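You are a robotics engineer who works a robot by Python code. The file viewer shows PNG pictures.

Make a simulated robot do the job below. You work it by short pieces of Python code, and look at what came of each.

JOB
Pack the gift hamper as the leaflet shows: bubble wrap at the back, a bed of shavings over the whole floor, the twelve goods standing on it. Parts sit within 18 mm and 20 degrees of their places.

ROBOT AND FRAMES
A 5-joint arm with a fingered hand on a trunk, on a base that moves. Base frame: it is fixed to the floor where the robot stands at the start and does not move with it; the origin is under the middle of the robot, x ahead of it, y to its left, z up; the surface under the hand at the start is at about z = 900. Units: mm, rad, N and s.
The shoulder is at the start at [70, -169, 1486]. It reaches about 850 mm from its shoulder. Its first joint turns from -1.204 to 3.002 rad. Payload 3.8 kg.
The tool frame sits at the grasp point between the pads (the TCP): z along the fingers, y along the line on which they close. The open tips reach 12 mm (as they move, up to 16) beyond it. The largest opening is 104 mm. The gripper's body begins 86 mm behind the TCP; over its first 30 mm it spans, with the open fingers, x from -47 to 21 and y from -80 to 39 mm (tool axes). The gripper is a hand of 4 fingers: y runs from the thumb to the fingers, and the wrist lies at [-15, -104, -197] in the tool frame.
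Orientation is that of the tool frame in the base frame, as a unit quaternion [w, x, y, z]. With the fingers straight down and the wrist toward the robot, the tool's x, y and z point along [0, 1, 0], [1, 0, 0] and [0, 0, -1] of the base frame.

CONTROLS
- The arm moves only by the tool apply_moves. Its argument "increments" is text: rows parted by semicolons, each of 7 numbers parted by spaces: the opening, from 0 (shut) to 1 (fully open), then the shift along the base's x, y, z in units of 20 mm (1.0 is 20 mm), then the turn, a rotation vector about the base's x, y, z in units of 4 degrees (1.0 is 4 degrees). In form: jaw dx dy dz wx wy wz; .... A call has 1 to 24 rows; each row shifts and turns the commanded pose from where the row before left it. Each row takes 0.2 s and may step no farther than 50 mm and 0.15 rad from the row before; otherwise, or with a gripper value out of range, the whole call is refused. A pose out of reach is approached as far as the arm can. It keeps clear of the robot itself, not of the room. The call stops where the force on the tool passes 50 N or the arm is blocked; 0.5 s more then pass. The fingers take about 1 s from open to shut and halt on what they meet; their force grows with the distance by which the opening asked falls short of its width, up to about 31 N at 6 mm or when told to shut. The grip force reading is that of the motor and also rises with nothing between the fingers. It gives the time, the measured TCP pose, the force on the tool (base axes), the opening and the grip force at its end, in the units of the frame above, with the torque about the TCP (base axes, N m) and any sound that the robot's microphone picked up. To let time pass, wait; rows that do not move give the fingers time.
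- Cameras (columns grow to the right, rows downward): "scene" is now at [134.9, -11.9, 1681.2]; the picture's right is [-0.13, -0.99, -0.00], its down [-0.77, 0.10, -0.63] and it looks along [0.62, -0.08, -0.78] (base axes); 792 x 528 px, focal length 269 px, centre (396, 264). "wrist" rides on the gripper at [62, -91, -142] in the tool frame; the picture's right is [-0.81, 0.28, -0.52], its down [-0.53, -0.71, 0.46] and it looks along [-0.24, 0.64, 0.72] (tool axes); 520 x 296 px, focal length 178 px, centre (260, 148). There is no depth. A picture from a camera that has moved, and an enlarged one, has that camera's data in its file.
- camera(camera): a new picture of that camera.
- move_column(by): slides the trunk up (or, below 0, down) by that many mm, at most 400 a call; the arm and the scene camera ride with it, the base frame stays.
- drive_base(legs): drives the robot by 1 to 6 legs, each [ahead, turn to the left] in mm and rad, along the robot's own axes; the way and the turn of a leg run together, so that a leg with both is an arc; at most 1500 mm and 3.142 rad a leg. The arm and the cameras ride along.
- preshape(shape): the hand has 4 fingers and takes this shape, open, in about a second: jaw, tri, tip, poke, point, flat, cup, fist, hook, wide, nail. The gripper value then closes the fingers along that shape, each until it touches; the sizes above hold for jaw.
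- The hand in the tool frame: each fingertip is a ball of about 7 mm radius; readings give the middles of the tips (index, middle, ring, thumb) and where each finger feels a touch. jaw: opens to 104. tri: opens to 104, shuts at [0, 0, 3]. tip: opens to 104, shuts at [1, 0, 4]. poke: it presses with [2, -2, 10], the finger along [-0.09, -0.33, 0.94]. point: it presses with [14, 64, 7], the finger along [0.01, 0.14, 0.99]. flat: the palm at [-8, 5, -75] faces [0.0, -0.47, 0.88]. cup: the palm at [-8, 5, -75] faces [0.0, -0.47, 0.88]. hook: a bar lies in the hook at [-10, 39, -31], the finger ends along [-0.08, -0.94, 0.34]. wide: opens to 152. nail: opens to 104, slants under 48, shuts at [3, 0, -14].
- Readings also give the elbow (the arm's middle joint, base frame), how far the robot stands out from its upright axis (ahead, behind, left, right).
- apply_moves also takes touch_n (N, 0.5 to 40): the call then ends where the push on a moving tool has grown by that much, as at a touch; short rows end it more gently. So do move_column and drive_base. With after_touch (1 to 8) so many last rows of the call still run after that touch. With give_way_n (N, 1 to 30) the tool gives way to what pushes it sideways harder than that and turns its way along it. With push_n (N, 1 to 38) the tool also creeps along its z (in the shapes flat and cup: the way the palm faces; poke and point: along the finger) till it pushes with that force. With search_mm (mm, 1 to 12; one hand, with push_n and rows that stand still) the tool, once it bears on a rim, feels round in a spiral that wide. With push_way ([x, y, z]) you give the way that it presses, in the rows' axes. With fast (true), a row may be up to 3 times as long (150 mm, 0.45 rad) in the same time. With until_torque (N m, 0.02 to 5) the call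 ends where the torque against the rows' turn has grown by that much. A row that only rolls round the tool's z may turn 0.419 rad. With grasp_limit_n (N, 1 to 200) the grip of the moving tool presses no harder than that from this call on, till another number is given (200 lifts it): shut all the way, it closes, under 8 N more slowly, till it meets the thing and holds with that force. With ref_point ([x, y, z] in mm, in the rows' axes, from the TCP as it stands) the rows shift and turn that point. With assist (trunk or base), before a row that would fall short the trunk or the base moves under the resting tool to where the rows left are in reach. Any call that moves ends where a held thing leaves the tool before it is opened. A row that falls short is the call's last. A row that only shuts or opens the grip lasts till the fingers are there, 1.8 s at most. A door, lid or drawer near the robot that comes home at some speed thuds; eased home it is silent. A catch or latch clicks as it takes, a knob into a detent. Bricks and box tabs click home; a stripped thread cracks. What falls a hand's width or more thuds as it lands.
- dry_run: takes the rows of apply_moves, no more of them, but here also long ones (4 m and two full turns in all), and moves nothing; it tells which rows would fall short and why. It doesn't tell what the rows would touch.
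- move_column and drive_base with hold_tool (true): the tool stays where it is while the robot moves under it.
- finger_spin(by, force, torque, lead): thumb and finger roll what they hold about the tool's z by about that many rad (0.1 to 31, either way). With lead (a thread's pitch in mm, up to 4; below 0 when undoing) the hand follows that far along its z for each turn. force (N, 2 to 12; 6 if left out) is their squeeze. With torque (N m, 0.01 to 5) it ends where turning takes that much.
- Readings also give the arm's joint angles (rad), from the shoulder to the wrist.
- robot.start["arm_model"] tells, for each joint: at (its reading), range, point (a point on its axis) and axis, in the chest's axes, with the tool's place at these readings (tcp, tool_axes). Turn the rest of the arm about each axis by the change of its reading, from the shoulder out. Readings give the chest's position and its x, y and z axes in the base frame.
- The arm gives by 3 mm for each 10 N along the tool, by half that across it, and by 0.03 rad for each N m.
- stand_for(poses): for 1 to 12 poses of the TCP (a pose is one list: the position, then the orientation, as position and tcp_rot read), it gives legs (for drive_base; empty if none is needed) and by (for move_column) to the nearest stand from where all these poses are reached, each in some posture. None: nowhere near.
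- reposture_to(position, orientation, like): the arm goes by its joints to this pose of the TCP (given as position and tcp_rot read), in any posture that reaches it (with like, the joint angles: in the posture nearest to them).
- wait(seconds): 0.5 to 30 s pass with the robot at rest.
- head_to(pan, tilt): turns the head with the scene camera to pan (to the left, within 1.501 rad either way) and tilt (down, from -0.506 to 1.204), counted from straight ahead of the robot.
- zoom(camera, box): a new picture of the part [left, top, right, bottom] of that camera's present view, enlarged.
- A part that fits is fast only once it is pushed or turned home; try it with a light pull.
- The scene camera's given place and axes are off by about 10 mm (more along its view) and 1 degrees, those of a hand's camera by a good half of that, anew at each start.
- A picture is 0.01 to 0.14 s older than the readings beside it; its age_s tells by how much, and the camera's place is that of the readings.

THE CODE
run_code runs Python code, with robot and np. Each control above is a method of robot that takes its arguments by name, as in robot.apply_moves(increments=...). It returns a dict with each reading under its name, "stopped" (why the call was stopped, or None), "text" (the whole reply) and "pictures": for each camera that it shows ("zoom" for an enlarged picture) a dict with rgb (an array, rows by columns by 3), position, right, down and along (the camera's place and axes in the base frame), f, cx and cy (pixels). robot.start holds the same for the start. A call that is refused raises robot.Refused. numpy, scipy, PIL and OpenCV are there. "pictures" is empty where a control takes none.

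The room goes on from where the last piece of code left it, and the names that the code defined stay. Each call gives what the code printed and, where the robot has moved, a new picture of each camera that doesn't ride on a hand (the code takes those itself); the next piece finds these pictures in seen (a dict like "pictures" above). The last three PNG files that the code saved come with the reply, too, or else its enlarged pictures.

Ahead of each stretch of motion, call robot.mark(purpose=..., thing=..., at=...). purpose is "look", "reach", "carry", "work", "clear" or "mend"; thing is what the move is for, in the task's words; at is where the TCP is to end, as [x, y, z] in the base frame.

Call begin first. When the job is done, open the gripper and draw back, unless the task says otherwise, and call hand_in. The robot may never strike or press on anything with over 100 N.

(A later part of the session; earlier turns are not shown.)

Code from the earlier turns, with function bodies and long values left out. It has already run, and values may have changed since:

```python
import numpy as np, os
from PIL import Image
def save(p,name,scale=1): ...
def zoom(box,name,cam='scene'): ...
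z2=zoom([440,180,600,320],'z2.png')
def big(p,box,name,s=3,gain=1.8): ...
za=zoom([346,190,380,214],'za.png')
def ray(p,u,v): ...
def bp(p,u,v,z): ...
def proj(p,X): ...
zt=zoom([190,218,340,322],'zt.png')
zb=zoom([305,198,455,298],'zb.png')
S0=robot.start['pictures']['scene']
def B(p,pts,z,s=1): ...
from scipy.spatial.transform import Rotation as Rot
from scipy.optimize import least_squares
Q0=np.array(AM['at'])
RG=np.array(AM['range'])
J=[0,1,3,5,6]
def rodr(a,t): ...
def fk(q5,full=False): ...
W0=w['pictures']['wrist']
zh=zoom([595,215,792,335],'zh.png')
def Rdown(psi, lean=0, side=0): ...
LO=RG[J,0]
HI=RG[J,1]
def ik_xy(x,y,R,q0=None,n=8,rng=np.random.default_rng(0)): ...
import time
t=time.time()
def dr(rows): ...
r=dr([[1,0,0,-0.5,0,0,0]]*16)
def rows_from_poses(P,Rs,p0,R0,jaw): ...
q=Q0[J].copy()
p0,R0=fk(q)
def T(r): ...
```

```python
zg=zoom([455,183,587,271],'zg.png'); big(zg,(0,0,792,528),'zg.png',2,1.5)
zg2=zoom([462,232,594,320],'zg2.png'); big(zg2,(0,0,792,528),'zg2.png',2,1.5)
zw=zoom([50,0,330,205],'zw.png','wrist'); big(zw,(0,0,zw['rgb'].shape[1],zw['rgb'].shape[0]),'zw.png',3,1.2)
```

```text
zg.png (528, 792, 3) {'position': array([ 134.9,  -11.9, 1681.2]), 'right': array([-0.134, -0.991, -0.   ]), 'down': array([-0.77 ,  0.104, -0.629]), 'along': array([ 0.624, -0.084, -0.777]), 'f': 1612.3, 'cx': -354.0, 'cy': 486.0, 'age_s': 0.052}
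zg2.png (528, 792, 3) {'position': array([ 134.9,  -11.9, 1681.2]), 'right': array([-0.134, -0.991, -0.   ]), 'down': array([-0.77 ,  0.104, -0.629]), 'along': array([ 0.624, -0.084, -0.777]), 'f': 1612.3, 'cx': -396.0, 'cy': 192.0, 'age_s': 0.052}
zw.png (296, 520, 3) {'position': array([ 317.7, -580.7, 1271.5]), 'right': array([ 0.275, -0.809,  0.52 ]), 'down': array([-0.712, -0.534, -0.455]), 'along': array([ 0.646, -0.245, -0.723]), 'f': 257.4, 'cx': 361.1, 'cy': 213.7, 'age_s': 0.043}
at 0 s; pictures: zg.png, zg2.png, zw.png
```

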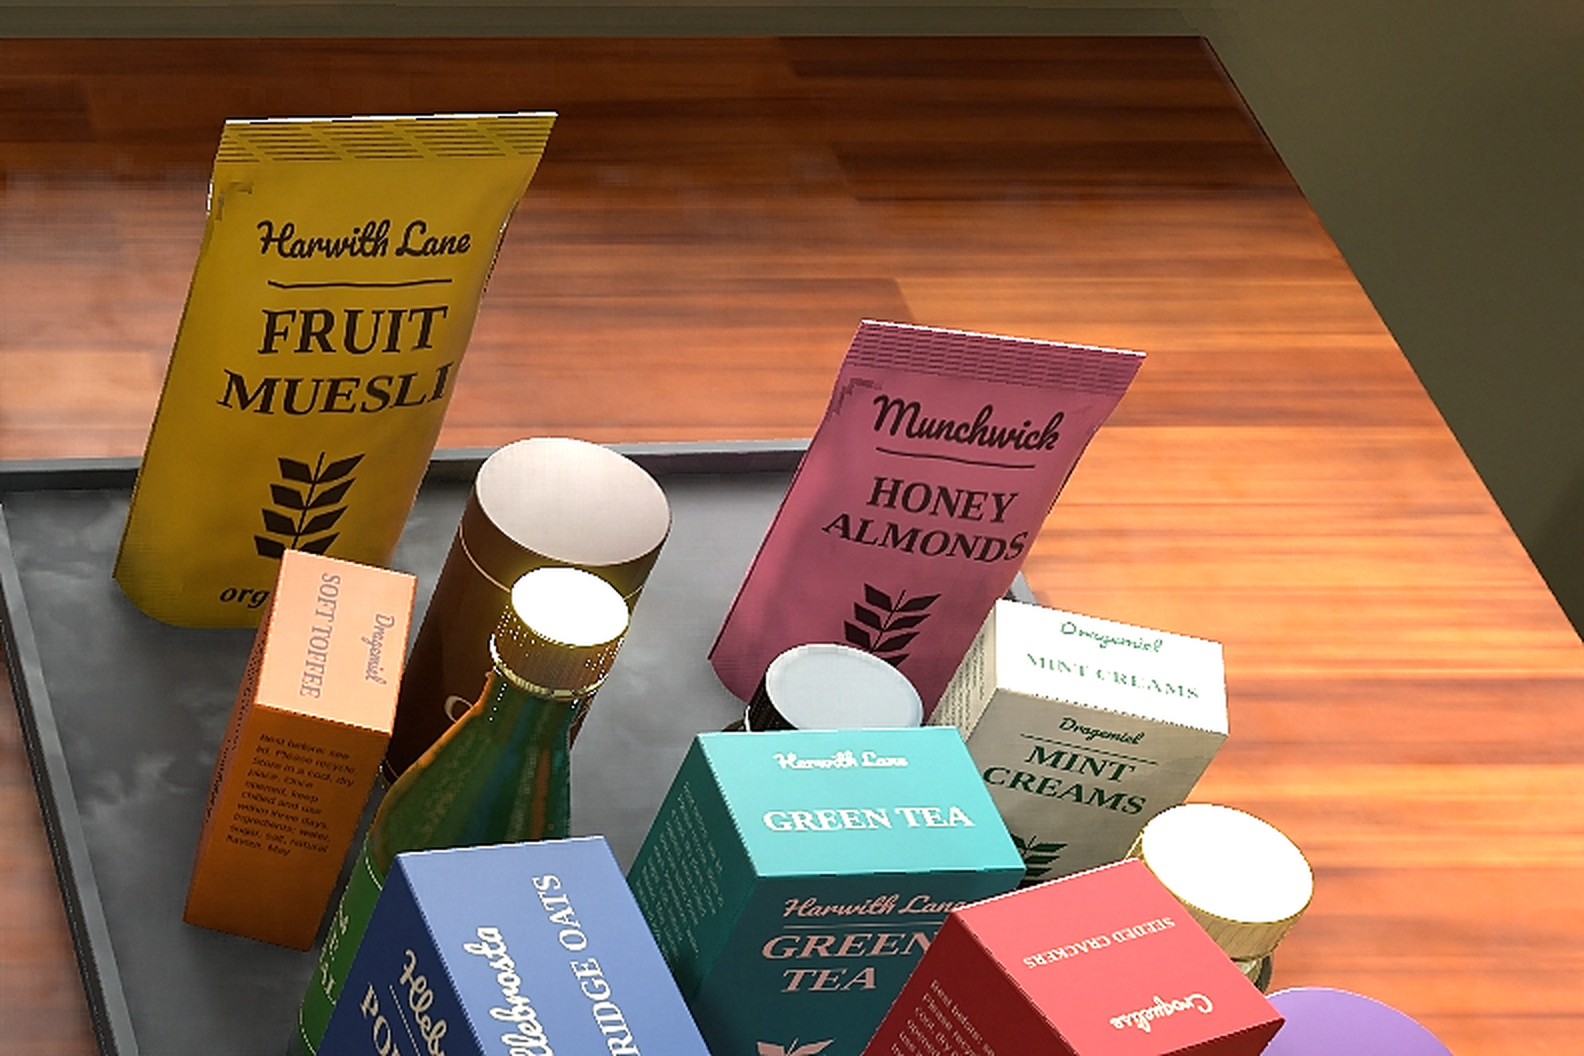

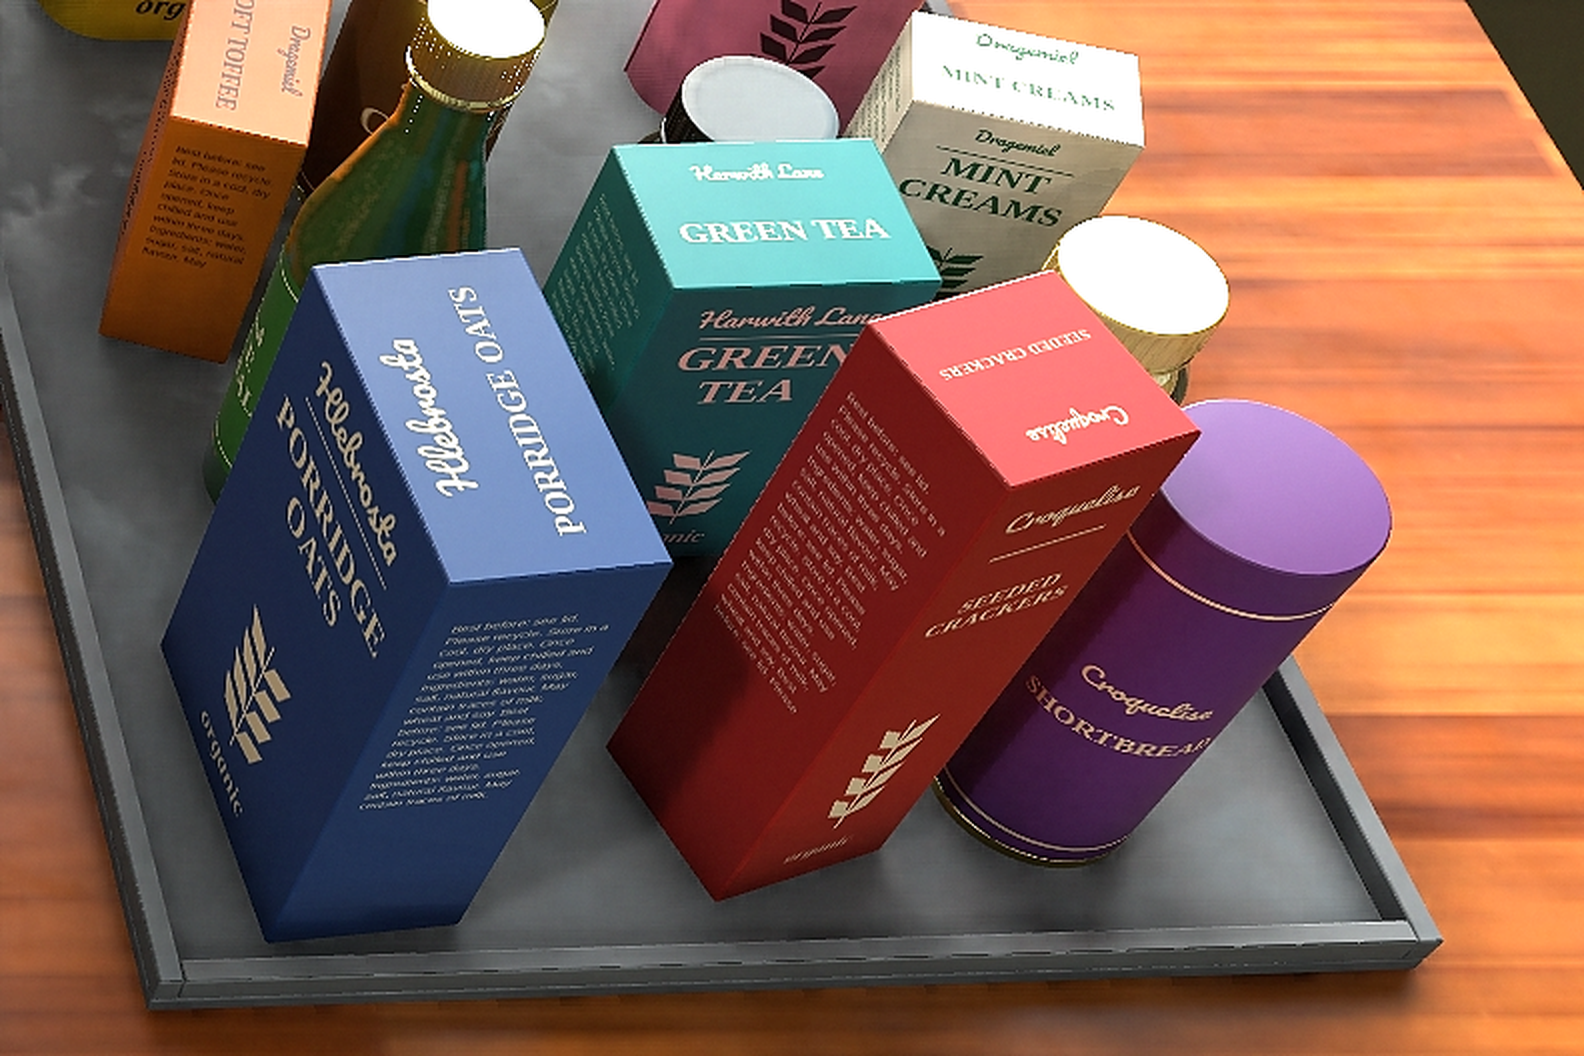

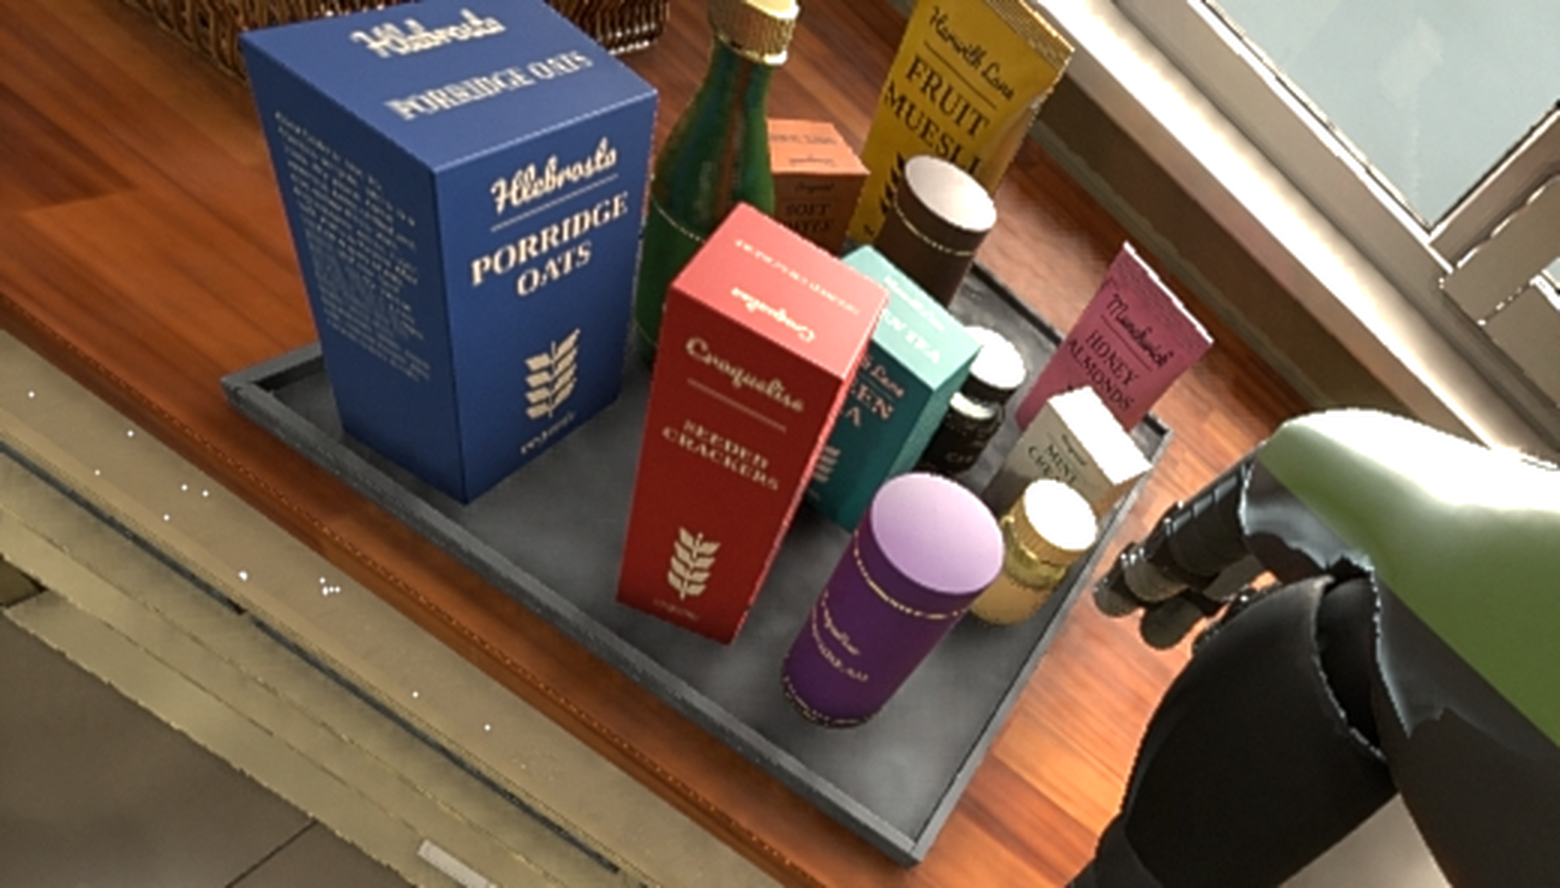

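```python
def camR(p): 
    M=np.stack([p['right'],p['down'],p['along']],1).astype(float)
    U,_,Vt=np.linalg.svd(M); return U@Vt
def corr(p,e):
    R=camR(p); Rn=R@Rot.from_rotvec(e[:3]).as_matrix()
    q=dict(p); q['position']=np.array(p['position'])+R@e[3:6]; q['right'],q['down'],q['along']=Rn.T
    return q
def boxpt(b,name,z0):
    # b: x,y,yaw,depth,width,height ; A far-left,B far-right,C near-right,D near-left
    s={'A':(1,1),'B':(1,-1),'C':(-1,-1),'D':(-1,1),'O':(0,0),'L':(0,1),'R':(0,-1)}[name[0]]
    c,si=np.cos(b[2]),np.sin(b[2]); dx,dy=s[0]*b[3]/2,s[1]*b[4]/2
    return np.array([b[0]+c*dx-si*dy,b[1]+si*dx+c*dy,z0+(0 if name.endswith("'") else b[5])])
PICS={'zg':(zg,2,0),'zg2':(zg2,2,0),'zw':(zw,3,1),'z2':(z2,1,0)}
OBS=[]
def ob(obj,pic,**k):
    for n,uv in k.items(): OBS.append((obj,pic,n.replace('_',"'"),uv))
ob('blue','zg2',A=(313,266),B=(517,248),C=(672,562),D=(449,583),A_=(160,645),D_=(267,942),C_=(459,922))
ob('blue','zw',D=(243,33),C=(437,170),B=(657,91),C_=(467,503),D_=(342,430),B_=(620,398))
ob('red','zg2',A=(868,323),B=(1053,270),C=(1201,432),D=(1011,488),A_=(607,747),D_=(718,902),C_=(882,847))
ob('red','zw',A=(741,203),B=(888,293),C=(841,379),D=(671,286),D_=(617,600),C_=(731,645))
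ob('teal','zg2',A=(612,145),B=(872,139),C=(941,281),D=(675,288)); ob('teal','zw',A=(866,244),B=(981,346),C=(944,396),C_=(851,531))
ob('orange','zg',A=(287,549),B=(417,575),C=(392,732),D=(254,706),D_=(183,921),C_=(307,951)); ob('orange','zw',B=(869,174),A=(831,122))
ob('mint','zg',A=(996,600),B=(1222,644),C=(1228,735),D=(997,686)); ob('mint','zw',A=(1088,386),B=(1150,466),C=(1113,486),D=(1047,400))
ob('yellow','zg',L=(225,121),R=(557,113)); ob('yellow','zw',R=(1075,47))
ob('pink','zg',L=(863,320),R=(1146,353)); ob('pink','zw',L=(1126,241),R=(1213,341))
ob('purple','zg2',O=(1275,486)); ob('purple','zw',O=(936,533))
ob('honey','zg2',O=(1143,275)); ob('honey','zw',O=(1060,514))
ob('black','zg',O=(843,692)); ob('black','zw',O=(990,358))
ob('brown','zg',O=(573,501)); ob('brown','zw',O=(951,193))
ob('trayR','zg2',D=(147,988),C=(1442,942)); ob('trayR','zw',D=(221,381),C=(917,857),B=(1172,432)); ob('trayR','z2',A=(141,157))
init={'blue':[590,-380,0,95,55,180],'red':[570,-500,0,55,55,180],'teal':[680,-490,0,55,70,130],'orange':[760,-390,-.5,65,40,100],'mint':[750,-610,-.4,38,60,90],
'yellow':[880,-450,0,50,90,170],'pink':[820,-600,-.3,45,70,130],'purple':[550,-590,0,55,55,130],'honey':[650,-620,0,45,45,80],'black':[740,-540,0,45,45,80],'brown':[780,-460,0,55,55,130],'trayR':[720,-510,-.1,430,350,8]}
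names=list(init)
def unpack(x): return x[:6],x[6:12],x[12],{n:x[13+6*i:19+6*i] for i,n in enumerate(names)}
x0=np.r_[np.zeros(12),904,np.concatenate([init[n] for n in names])]
def res(x):
    es,ew,z0,O=unpack(x); r=[]
    cams={k:corr(v[0],(es,ew)[v[2]]) for k,v in PICS.items()}
    for o,pic,n,uv in OBS:
        s=PICS[pic][1]; r+=list((proj(cams[pic],boxpt(O[o],n,z0))*s-np.array(uv))/(2 if pic!='z2' else 1.5))
    r+=list(es[:3]/0.012)+list(es[3:]/7)+list(ew[:3]/0.007)+list(ew[3:]/4)+[(z0-904)/5]
    r+=list((x[13:]-x0[13:])/np.tile([300,300,3,100,100,200],len(names)))
    return np.array(r)
s=least_squares(res,x0,x_scale='jac'); es,ew,z0,O=unpack(s.x)
print(s.cost,np.degrees(es[:3]),es[3:],np.degrees(ew[:3]),ew[3:],z0)
for n in names: b=O[n].copy(); b[2]=np.degrees(b[2]); print(n,b.round(1))
r=res(s.x)[:2*len(OBS)].reshape(-1,2)
for o,e in zip(OBS,r):
    if np.abs(e).max()>2: print(o,e)
```

```text
40.95101524833587 [0.008 0.111 0.623] [ 4.609  7.294 -6.16 ] [-0.38   0.201 -0.162] [-0.098 -2.865  2.045] 904.2543893777136
blue [ 561.  -386.    -1.9   97.8   53.6  167.6]
red [ 537.4 -505.    10.1   52.4   52.5  186.9]
teal [ 647.6 -518.6   -5.8   51.9   72.9  121.5]
orange [ 749.3 -413.3  -26.8   68.5   38.7   98.2]
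mint [ 710.3 -637.8  -26.1   38.6   63.4   92.2]
yellow [ 873.2 -451.5   -6.1   50.    99.9  188.9]
pink [ 799.  -626.7  -19.4   45.    80.9  144.6]
purple [ 529.2 -586.6   -0.    55.    55.   138.5]
honey [ 638.4 -638.3   -0.    45.    45.    85.3]
black [ 717.7 -561.     0.    45.    45.    84.8]
brown [ 776.1 -490.9    0.    55.    55.   117.8]
trayR [ 700.7 -516.8   -6.2  437.8  349.2    5.1]
('teal', 'zw', 'C', (944, 396)) [-4.085 -2.48 ]
('teal', 'zw', "C'", (851, 531)) [2.244 1.304]
at 0 s; pictures: none, as the robot has not moved
```

```python
import cv2
def line(a,b): return np.cross([*a,1],[*b,1])
def inter(l,m): p=np.cross(l,m); return p[:2]/p[2]
lt=line((270,210),(690,203));lb=line((290,542),(705,536));ll=line((246,235),(266,520));lr=line((714,228),(727,515))
src=np.array([inter(lt,ll),inter(lt,lr),inter(lb,lr),inter(lb,ll)],np.float32)/1.3
Wb,Hb=440,312
sc=3
dst=np.array([[-Wb/2,-Hb/2],[Wb/2,-Hb/2],[Wb/2,Hb/2],[-Wb/2,Hb/2]],np.float32)
H=cv2.getPerspectiveTransform(src,(dst*sc+np.array([750,520])).astype(np.float32))
img=cv2.warpPerspective(np.clip(za['rgb'].astype(float)*2.0,0,255).astype(np.uint8),H,(1500,1040),flags=cv2.INTER_CUBIC)
for g in range(-200,201,50):
    cv2.line(img,(750+g*sc,0),(750+g*sc,40),(0,0,255),1); cv2.putText(img,str(g),(750+g*sc+2,20),0,0.6,(0,0,255),1)
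for g in range(-150,151,50):
    cv2.line(img,(0,520+g*sc),(60,520+g*sc),(0,0,255),1); cv2.putText(img,str(g),(2,520+g*sc-3),0,0.6,(0,0,255),1)
Image.fromarray(img).save('plan.png')
```

```text
at 0 s; pictures: plan.png
```

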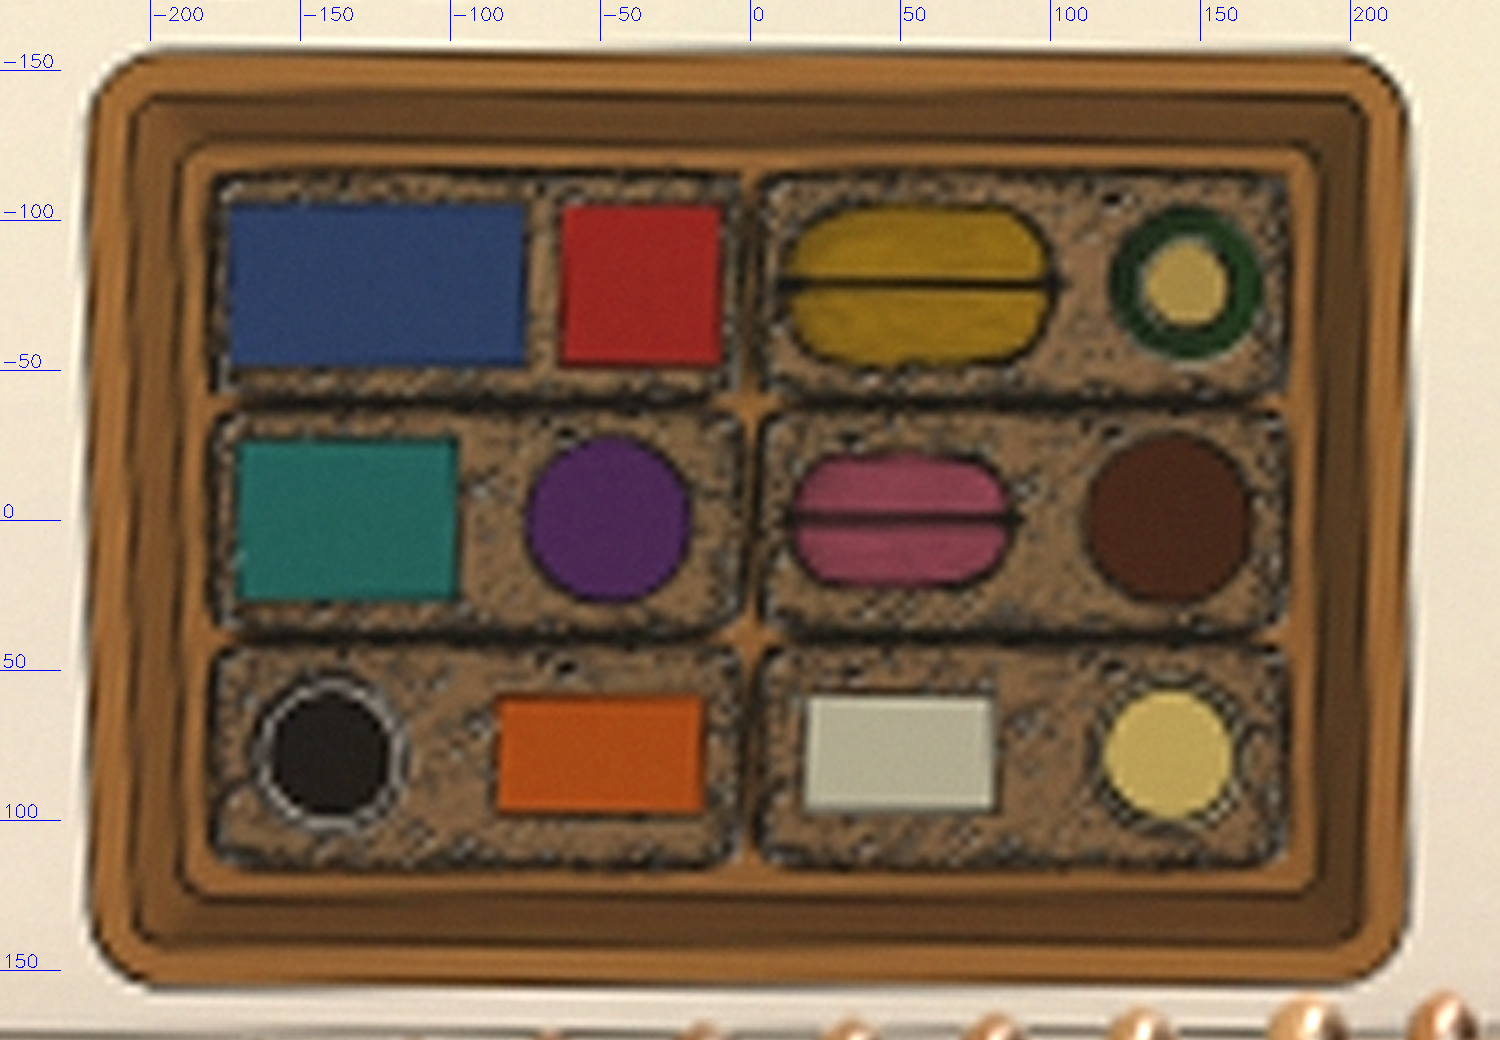

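```python
PLAN={'blue':(-124.5,78.5),'red':(-36.3,78.5),'yellow':(56.7,78.5),'bottle':(145.3,78.5),'teal':(-134,0),'purple':(-47,0),'pink':(51,0),'brown':(139.7,0),'black':(-139.7,-78.4),'orange':(-50,-78.4),'mint':(50,-78.4),'honey':(139.7,-78.4)}
pz,Rz0,ptsz=fk(np.zeros(5),True)
SH=ptsz[1].copy(); UP=ptsz[2]-SH; FO=ptsz[3]-ptsz[2]; HA=pz-ptsz[3]
def vRy(t):
    c,s=np.cos(t),np.sin(t);o=np.zeros_like(c);l=o+1
    return np.stack([np.stack([c,o,s],-1),np.stack([o,l,o],-1),np.stack([-s,o,c],-1)],-2)
def vRx(t):
    c,s=np.cos(t),np.sin(t);o=np.zeros_like(c);l=o+1
    return np.stack([np.stack([l,o,o],-1),np.stack([o,c,-s],-1),np.stack([o,s,c],-1)],-2)
def vRz(t):
    c,s=np.cos(t),np.sin(t);o=np.zeros_like(c);l=o+1
    return np.stack([np.stack([c,-s,o],-1),np.stack([s,c,o],-1),np.stack([o,o,l],-1)],-2)
def vfk(q):
    q=np.asarray(q,float)
    R2=vRy(-q[...,0])@vRx(-q[...,1]); E=SH+R2@UP
    R4=R2@vRy(-q[...,2]); W=E+R4@FO
    R7=R4@vRy(-q[...,3])@vRz(-q[...,4])
    return W+R7@HA,R7@Rz0,E,W
qq=LO+(HI-LO)*np.random.rand(5); print(vfk(qq)[0],fk(qq)[0],np.abs(vfk(qq)[1]-fk(qq)[1]).max())
g=np.stack(np.meshgrid(np.arange(-1.1,2.0,0.025),np.arange(-0.35,2.5,0.025),np.arange(0.15,2.4,0.04),indexing='ij'),-1).reshape(-1,3)
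R2=vRy(-g[:,0])@vRx(-g[:,1]); uz=-R2[:,2,2]; fz=R2[:,2,0]
m=np.hypot(uz,fz); ok=m>0.7986+0.01
TAB=[]
for sg in (1,-1):
    phi=np.arctan2(fz,uz)+sg*np.arccos(np.clip(-0.7986/m,-1,1))
    q6=(phi-g[:,2]+np.pi)%(2*np.pi)-np.pi
    R6=R2@vRy(-(g[:,2]+q6))
    dn=-R6[:,2,:]; tz0=Rz0[:,2]
    q7=-(np.arctan2(dn[:,1],dn[:,0])-np.arctan2(tz0[1],tz0[0])); q7=(q7+np.pi)%(2*np.pi)-np.pi
    k=ok&(np.abs(q6)<1.9)&(np.abs(q7)<2.9)
    TAB.append(np.c_[g[k],q6[k],q7[k]])
TAB=np.concatenate(TAB); Pt,Rt,Et,Wt=vfk(TAB); print(len(TAB),Rt[:,2,2].max())
rr=np.hypot(Pt[:,0],Pt[:,1]); al=np.degrees(np.arctan2(Pt[:,1],Pt[:,0])); ps=np.degrees(np.arctan2(Rt[:,1,1],Rt[:,0,1])); be=(ps-al+180)%360-180
good=(Et[:,2]-Pt[:,2]>200)&(Pt[:,2]>-520)&(Pt[:,2]<-100)
print('beta  '+' '.join('%-22d'%r for r in range(450,900,75)))
for b in range(-60,181,15):
    row=[]
    for r in range(450,900,75):
        k=good&(np.abs(rr-r)<10)&(np.abs(be-b)<3)
        row.append('%-22s'%('' if not k.any() else '%d..%d a%d..%d'%(Pt[k,2].min(),Pt[k,2].max(),al[k].min(),al[k].max())))
    print('%5d'%b,' '.join(row))
```

```text
[-231.974 -163.406  170.063] [-231.904 -163.594  170.287] 0.0001471624367753721
468914 -1.0000000338941042
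beta  450                    525                    600                    675                    750                    825                   
  -60                        -517..-511 a-56..-55   -517..-489 a-54..-52                                                                       
  -45 -519..-481 a-66..-61   -519..-467 a-58..-54                                                                        -493..-353 a-66..-53  
  -30 -519..-427 a-73..-57   -518..-496 a-58..-56                          -496..-469 a-48..-47   -518..-439 a-51..-46   -512..-379 a-61..-47  
  -15 -503..-427 a-77..-56   -519..-519 a-60..-60   -517..-482 a-48..-44   -518..-482 a-45..-41   -517..-452 a-44..-39   -515..-377 a-53..-39  
    0 -433..-421 a-63..-48   -519..-472 a-70..-41   -519..-505 a-41..-34   -519..-494 a-35..-28   -519..-434 a-123..-24  -471..-217 a-121..-24 
   15 -519..-420 a-53..-35   -487..-413 a-59..-48   -519..-448 a-67..-8    -519..-456 a-74..-3    -519..-196 a-105..8    -443..-375 a-104..-84 
   30 -519..-442 a-52..-48   -513..-317 a-51..4     -517..-309 a-60..7     -512..-287 a-69..-32   -519..-244 a-97..-33   -429..-136 a-95..-36  
   45 -518..-358 a-55..-38   -517..-248 a-57..-26   -405..-235 a-46..-27   -432..-198 a-55..-30   -437..-117 a-67..-32   -392..-100 a-89..-40  
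   60 -516..-209 a-56..-24   -517..-192 a-58..-25   -513..-158 a-62..-27   -321..-102 a-42..-30   -328..-100 a-52..-35   -263..-104 a-62..-49  
   75 -518..-167 a-58..-23   -519..-132 a-61..-25   -519..-100 a-67..-28   -519..-102 a-96..-32   -441..-100 a-89..-41                         
   90 -519..-310 a-62..-30   -518..-328 a-65..-35   -518..-321 a-73..-40   -504..-322 a-97..-48   -381..-280 a-87..-59                         
  105 -468..-235 a-53..-27   -507..-201 a-65..-30   -519..-205 a-106..-35  -461..-194 a-98..-42   -314..-120 a-81..-53                         
  120 -434..-105 a-47..-28   -437..-103 a-52..-30   -506..-110 a-111..-35  -417..-102 a-97..-41   -195..-175 a-67..-63                         
  135 -407..-185 a-43..-29   -506..-104 a-126..-32  -372..-100 a-51..-36   -316..-100 a-58..-43                                                
  150 -385..-294 a-40..-33   -366..-244 a-42..-34   -328..-107 a-45..-36   -254..-101 a-51..-44                                                
  165                                                                      -157..-146 a-43..-43                                                
  180
at 0 s; pictures: none, as the robot has not moved
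```

```python
from PIL import ImageDraw
def quatR(q): return Rot.from_quat([q[1],q[2],q[3],q[0]]).as_matrix()
def Rquat(R): q=Rot.from_matrix(R).as_quat(); return [float(q[3]),float(q[0]),float(q[1]),float(q[2])]
def show(p,name,s=2,gain=1.5,pts=(),lines=(),box=None,e=None):
    pc=corr(p,e) if e is not None else p
    a=np.clip(255*(np.asarray(p['rgb']).astype(float)/255*gain)**0.9,0,255).astype(np.uint8)
    im=Image.fromarray(a); im=im.resize((int(im.width*s),int(im.height*s)),Image.LANCZOS); d=ImageDraw.Draw(im)
    for X in pts:
        u,v=proj(pc,X)*s; d.ellipse([u-4,v-4,u+4,v+4],outline=(255,0,0),width=2)
    for L in lines:
        uv=proj(pc,np.array(L))*s; d.line([tuple(x) for x in uv],fill=(0,255,0),width=1)
    if box: im=im.crop(box)
    im.save(name)
st=robot.start; pT=np.array(st['position']); RT=quatR(st['tcp_rot'])
tips=[pT+RT@np.array(t) for t in st['fingertips']]
show(zh,'o1.png',1.8,1.3,pts=tips+[pT+RT@np.array([62,-91,-142]),pT+RT@np.array([-15,-104,-197])],e=es)
show(W0,'o2.png',3,1.3,pts=tips,e=ew)
zc=corr(zh,es)
def toolplane(pc,u,v,x,pT,RT):
    o,d=ray(pc,u,v); o=RT.T@(o-pT); d=RT.T@d; return o+d*(x-o[0])/d[0]
for n,uv,x in [('tip',(115,427),6),('dip',(133,415),14),('pip',(187,395),15),('mcp',(310,350),10),('ttip',(372,705),0),('tip j',(372,657),10),('tmid',(440,570),0),('tbase',(470,490),0)]:
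    print(n,toolplane(zc,uv[0]/1.8,uv[1]/1.8,x,pT,RT))
```

```text
tip [ 6.    69.831 11.236]
dip [14.    63.831 -4.819]
pip [ 15.     55.093 -27.038]
mcp [ 10.     40.723 -66.938]
ttip [  0.    -49.642   8.595]
tip j [ 10.    -42.145 -11.536]
tmid [  0.    -29.762 -40.936]
tbase [  0.    -16.973 -66.023]
at 0 s; pictures: o1.png, o2.png
```

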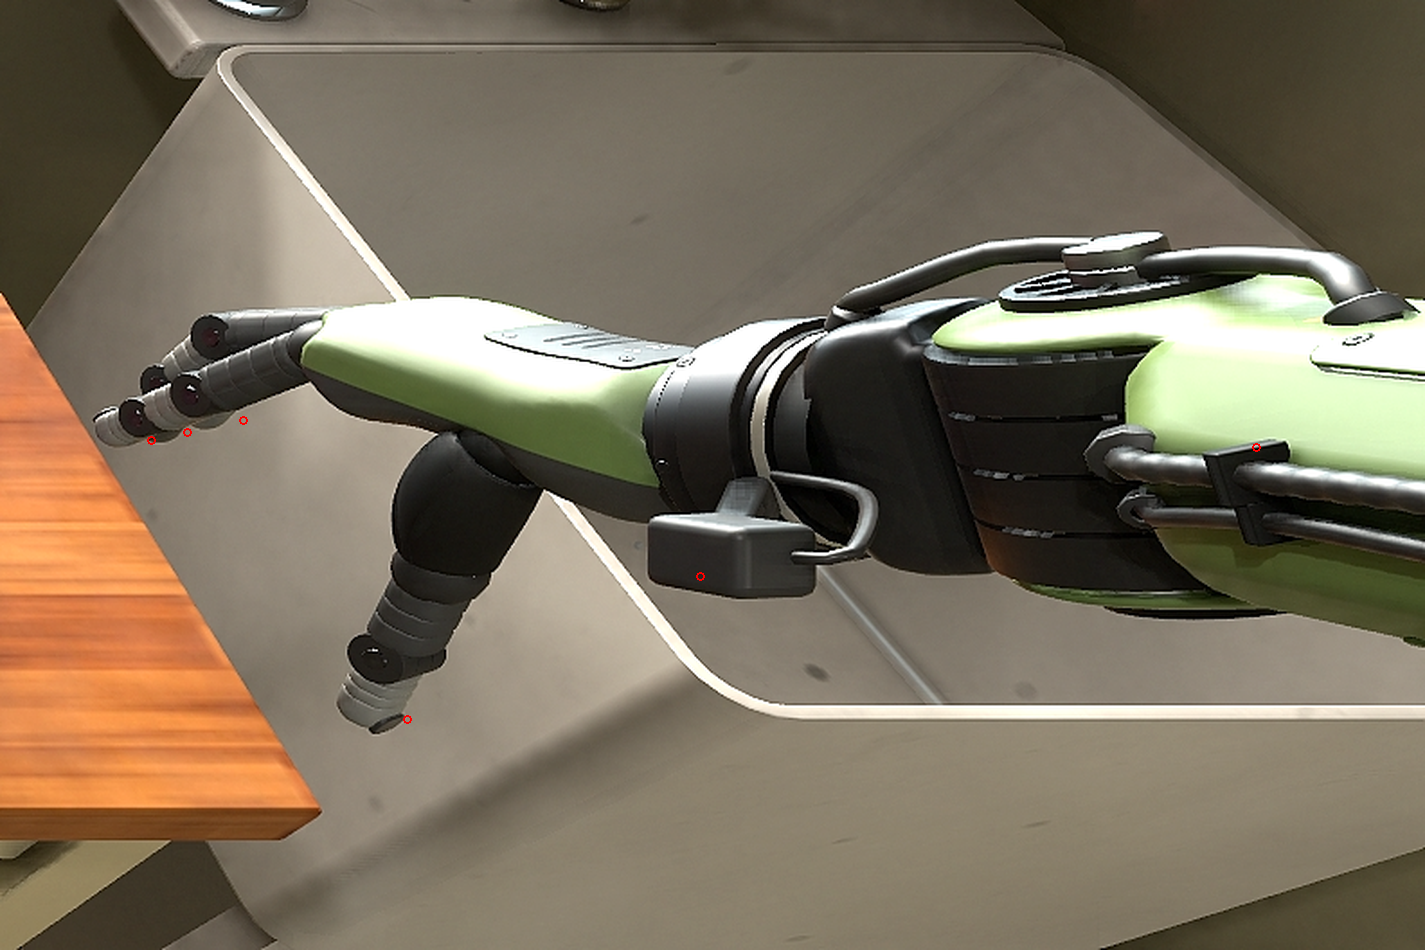

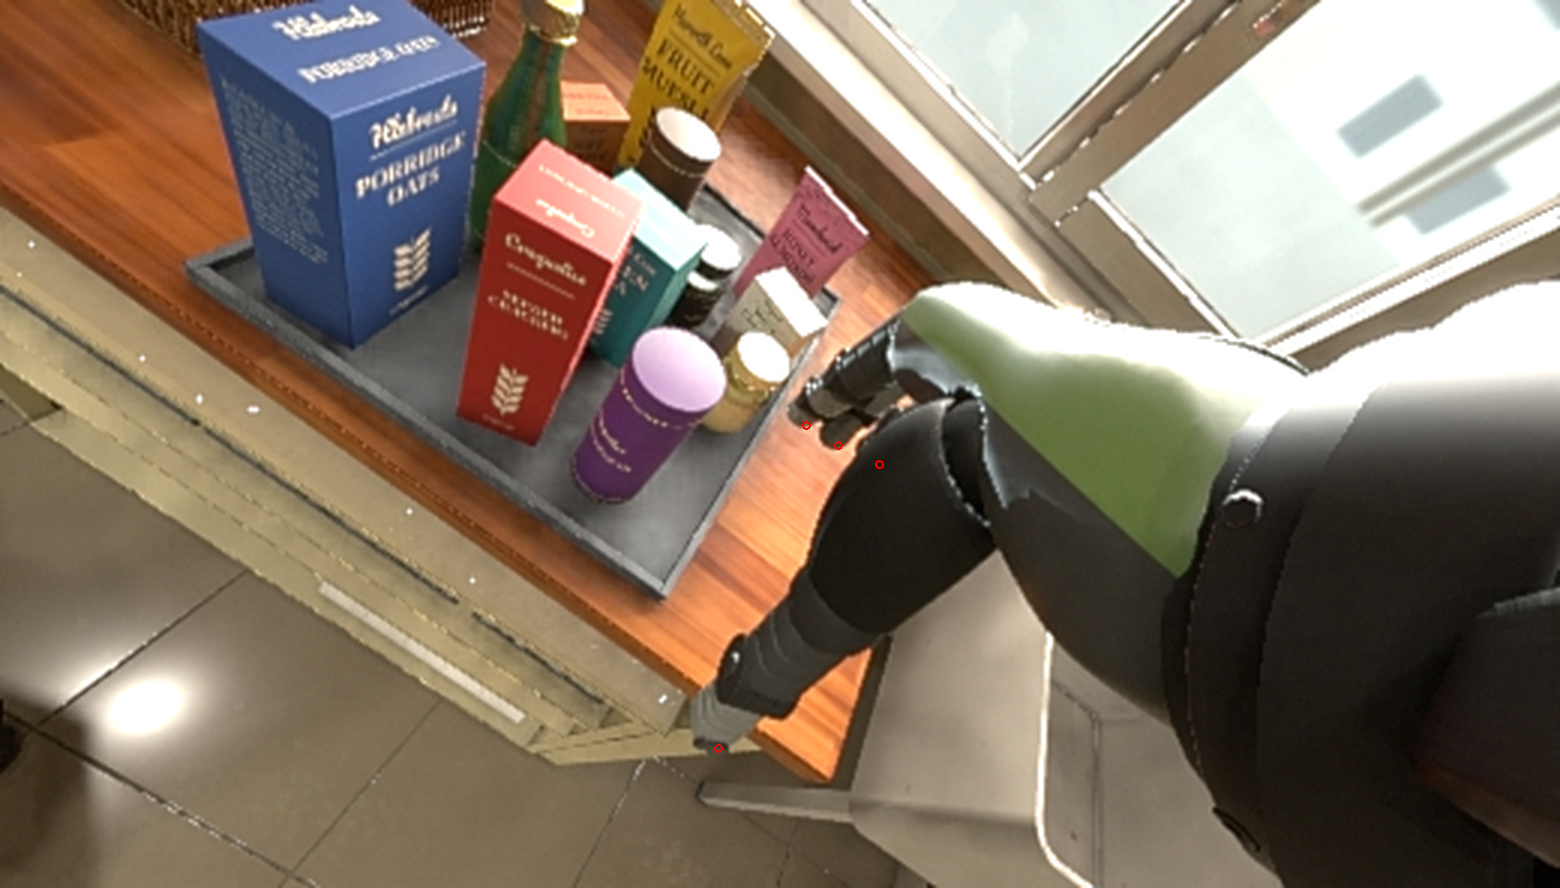

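```python
PICS.update({'zh':(zh,1.8,0),'W0':(W0,3,1),'zb':(zb,1.8,0),'zt':(zt,1.8,0),'S0':(S0,2,0)})
FIX=[('zh',tips[0],(113,427)),('zh',tips[3],(368,703)),('W0',tips[0],(803,409)),('W0',tips[1],(836,431)),('W0',tips[3],(715,728))]
OBS=[o for o in OBS if not(o[0]=='teal' and o[1]=='zw' and o[2]=='C')]
def res2(x):
    r=list(res(x)); es,ew,z0,O=unpack(x)
    for pic,X,uv in FIX:
        p,s,c=PICS[pic]; r+=list((proj(corr(p,(es,ew)[c]),X)*s-np.array(uv))/3)
    return np.array(r)
s=least_squares(res2,s.x,x_scale='jac'); es,ew,z0,O=unpack(s.x)
print(s.cost,np.degrees(es[:3]),es[3:],np.degrees(ew[:3]),ew[3:],z0)
for n in names: b=O[n].copy(); b[2]=np.degrees(b[2]); print(n,b.round(1))
print(res2(s.x)[-10:])
zc=corr(zh,es)
for n,uv,x in [('tip',(113,427),6),('dip',(133,415),14),('pip',(187,395),15),('mcp',(310,350),10),('ttip',(368,703),0),('tip j',(372,657),10),('tmid',(440,570),0),('tbase',(470,490),0)]:
    print(n,toolplane(zc,uv[0]/1.8,uv[1]/1.8,x,pT,RT))
c=corr(S0,es); print('counter'); B(c,[(1276,645),(1112,373),(230,375),(0,650),(600,648)],900,2)
c=corr(zb,es)
for z in (985,995): B(c,[(160,178),(1180,112),(1320,665),(75,770)],z,1.8)
B(c,[(250,372),(1120,315),(212,720),(1195,650)],906,1.8)
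```

```text
40.25757561713576 [-0.077  0.284  0.955] [16.804  7.93  -1.857] [-0.64   0.327  0.029] [ 1.348  1.905 -1.924] 912.0093885806351
blue [ 551.3 -394.2   -2.2   96.1   52.7  164.9]
red [ 527.2 -510.8    9.7   51.4   51.5  184.2]
teal [ 634.1 -523.5   -6.8   51.    70.7  121.1]
orange [ 736.  -422.   -27.2   67.2   38.1   96.6]
mint [ 695.6 -641.7  -26.5   37.8   62.2   91.3]
yellow [ 857.7 -460.3   -6.7   50.    98.   185.6]
pink [ 783.  -631.5  -19.9   45.    79.4  142.5]
purple [ 518.2 -590.5    0.    55.    55.   137. ]
honey [ 625.  -641.7    0.    45.    45.    84.7]
black [ 703.6 -566.6   -0.    45.    45.    83.8]
brown [ 761.7 -498.3    0.    55.    55.   115.9]
trayR [ 687.6 -523.4   -6.6  430.1  343.1    4.9]
[ 1.658  0.271  1.407  1.063 -0.604  0.884 -0.985  0.165 -0.135 -2.917]
tip [ 6.    58.502  4.552]
dip [ 14.     52.115 -11.948]
pip [ 15.     43.606 -33.683]
mcp [ 10.     29.65  -72.591]
ttip [  0.    -57.437   2.621]
tip j [ 10.    -51.23  -17.996]
tmid [  0.    -39.099 -46.671]
tbase [  0.    -26.594 -71.305]
counter
(1276, 645) 900 [ 395.42  -832.173  900.   ]
(1112, 373) 900 [1101.875 -949.503  900.   ]
(230, 375) 900 [1436.072 1169.206  900.   ]
(0, 650) 900 [ 696.261 1164.729  900.   ]
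(600, 648) 900 [553.311 219.922 900.   ]
(160, 178) 985 [956.522 141.92  985.   ]
(1180, 112) 985 [ 931.238 -277.344  985.   ]
(1320, 665) 985 [ 638.414 -258.753  985.   ]
(75, 770) 985 [659.59  163.559 985.   ]
(160, 178) 995 [944.523 139.473 995.   ]
(1180, 112) 995 [ 919.604 -273.738  995.   ]
(1320, 665) 995 [ 631.007 -255.416  995.   ]
(75, 770) 995 [651.877 160.8   995.   ]
(250, 372) 906 [920.219 120.802 906.   ]
(1120, 315) 906 [ 896.183 -249.998  906.   ]
(212, 720) 906 [736.174 135.032 906.   ]
(1195, 650) 906 [ 711.515 -239.541  906.   ]
at 0 s; pictures: none, as the robot has not moved
```

```python
a=zoom([330,410,462,498],'a.png'); big(a,(0,0,792,528),'a.png',1.3,2.5)
b=zoom([0,180,150,296],'b.png','wrist'); big(b,(0,0,520,296),'b.png',2,2)
c=zoom([100,300,640,420],'c.png'); big(c,(0,0,792,528),'c.png',1.8,2)
```

```text
a.png (528, 792, 3) {'position': array([ 134.9,  -11.9, 1681.2]), 'right': array([-0.134, -0.991, -0.   ]), 'down': array([-0.77 ,  0.104, -0.629]), 'along': array([ 0.624, -0.084, -0.777]), 'f': 1612.3, 'cx': 396.0, 'cy': -876.0, 'age_s': 0.052}
b.png (296, 520, 3) {'position': array([ 317.7, -580.7, 1271.5]), 'right': array([ 0.275, -0.809,  0.52 ]), 'down': array([-0.712, -0.534, -0.455]), 'along': array([ 0.646, -0.245, -0.723]), 'f': 454.8, 'cx': 663.4, 'cy': -81.7, 'age_s': 0.043}
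c.png (528, 792, 3) {'position': array([ 134.9,  -11.9, 1681.2]), 'right': array([-0.134, -0.991, -0.   ]), 'down': array([-0.77 ,  0.104, -0.629]), 'along': array([ 0.624, -0.084, -0.777]), 'f': 394.1, 'cx': 434.1, 'cy': 140.8, 'age_s': 0.052}
at 0 s; pictures: a.png, b.png, c.png
```

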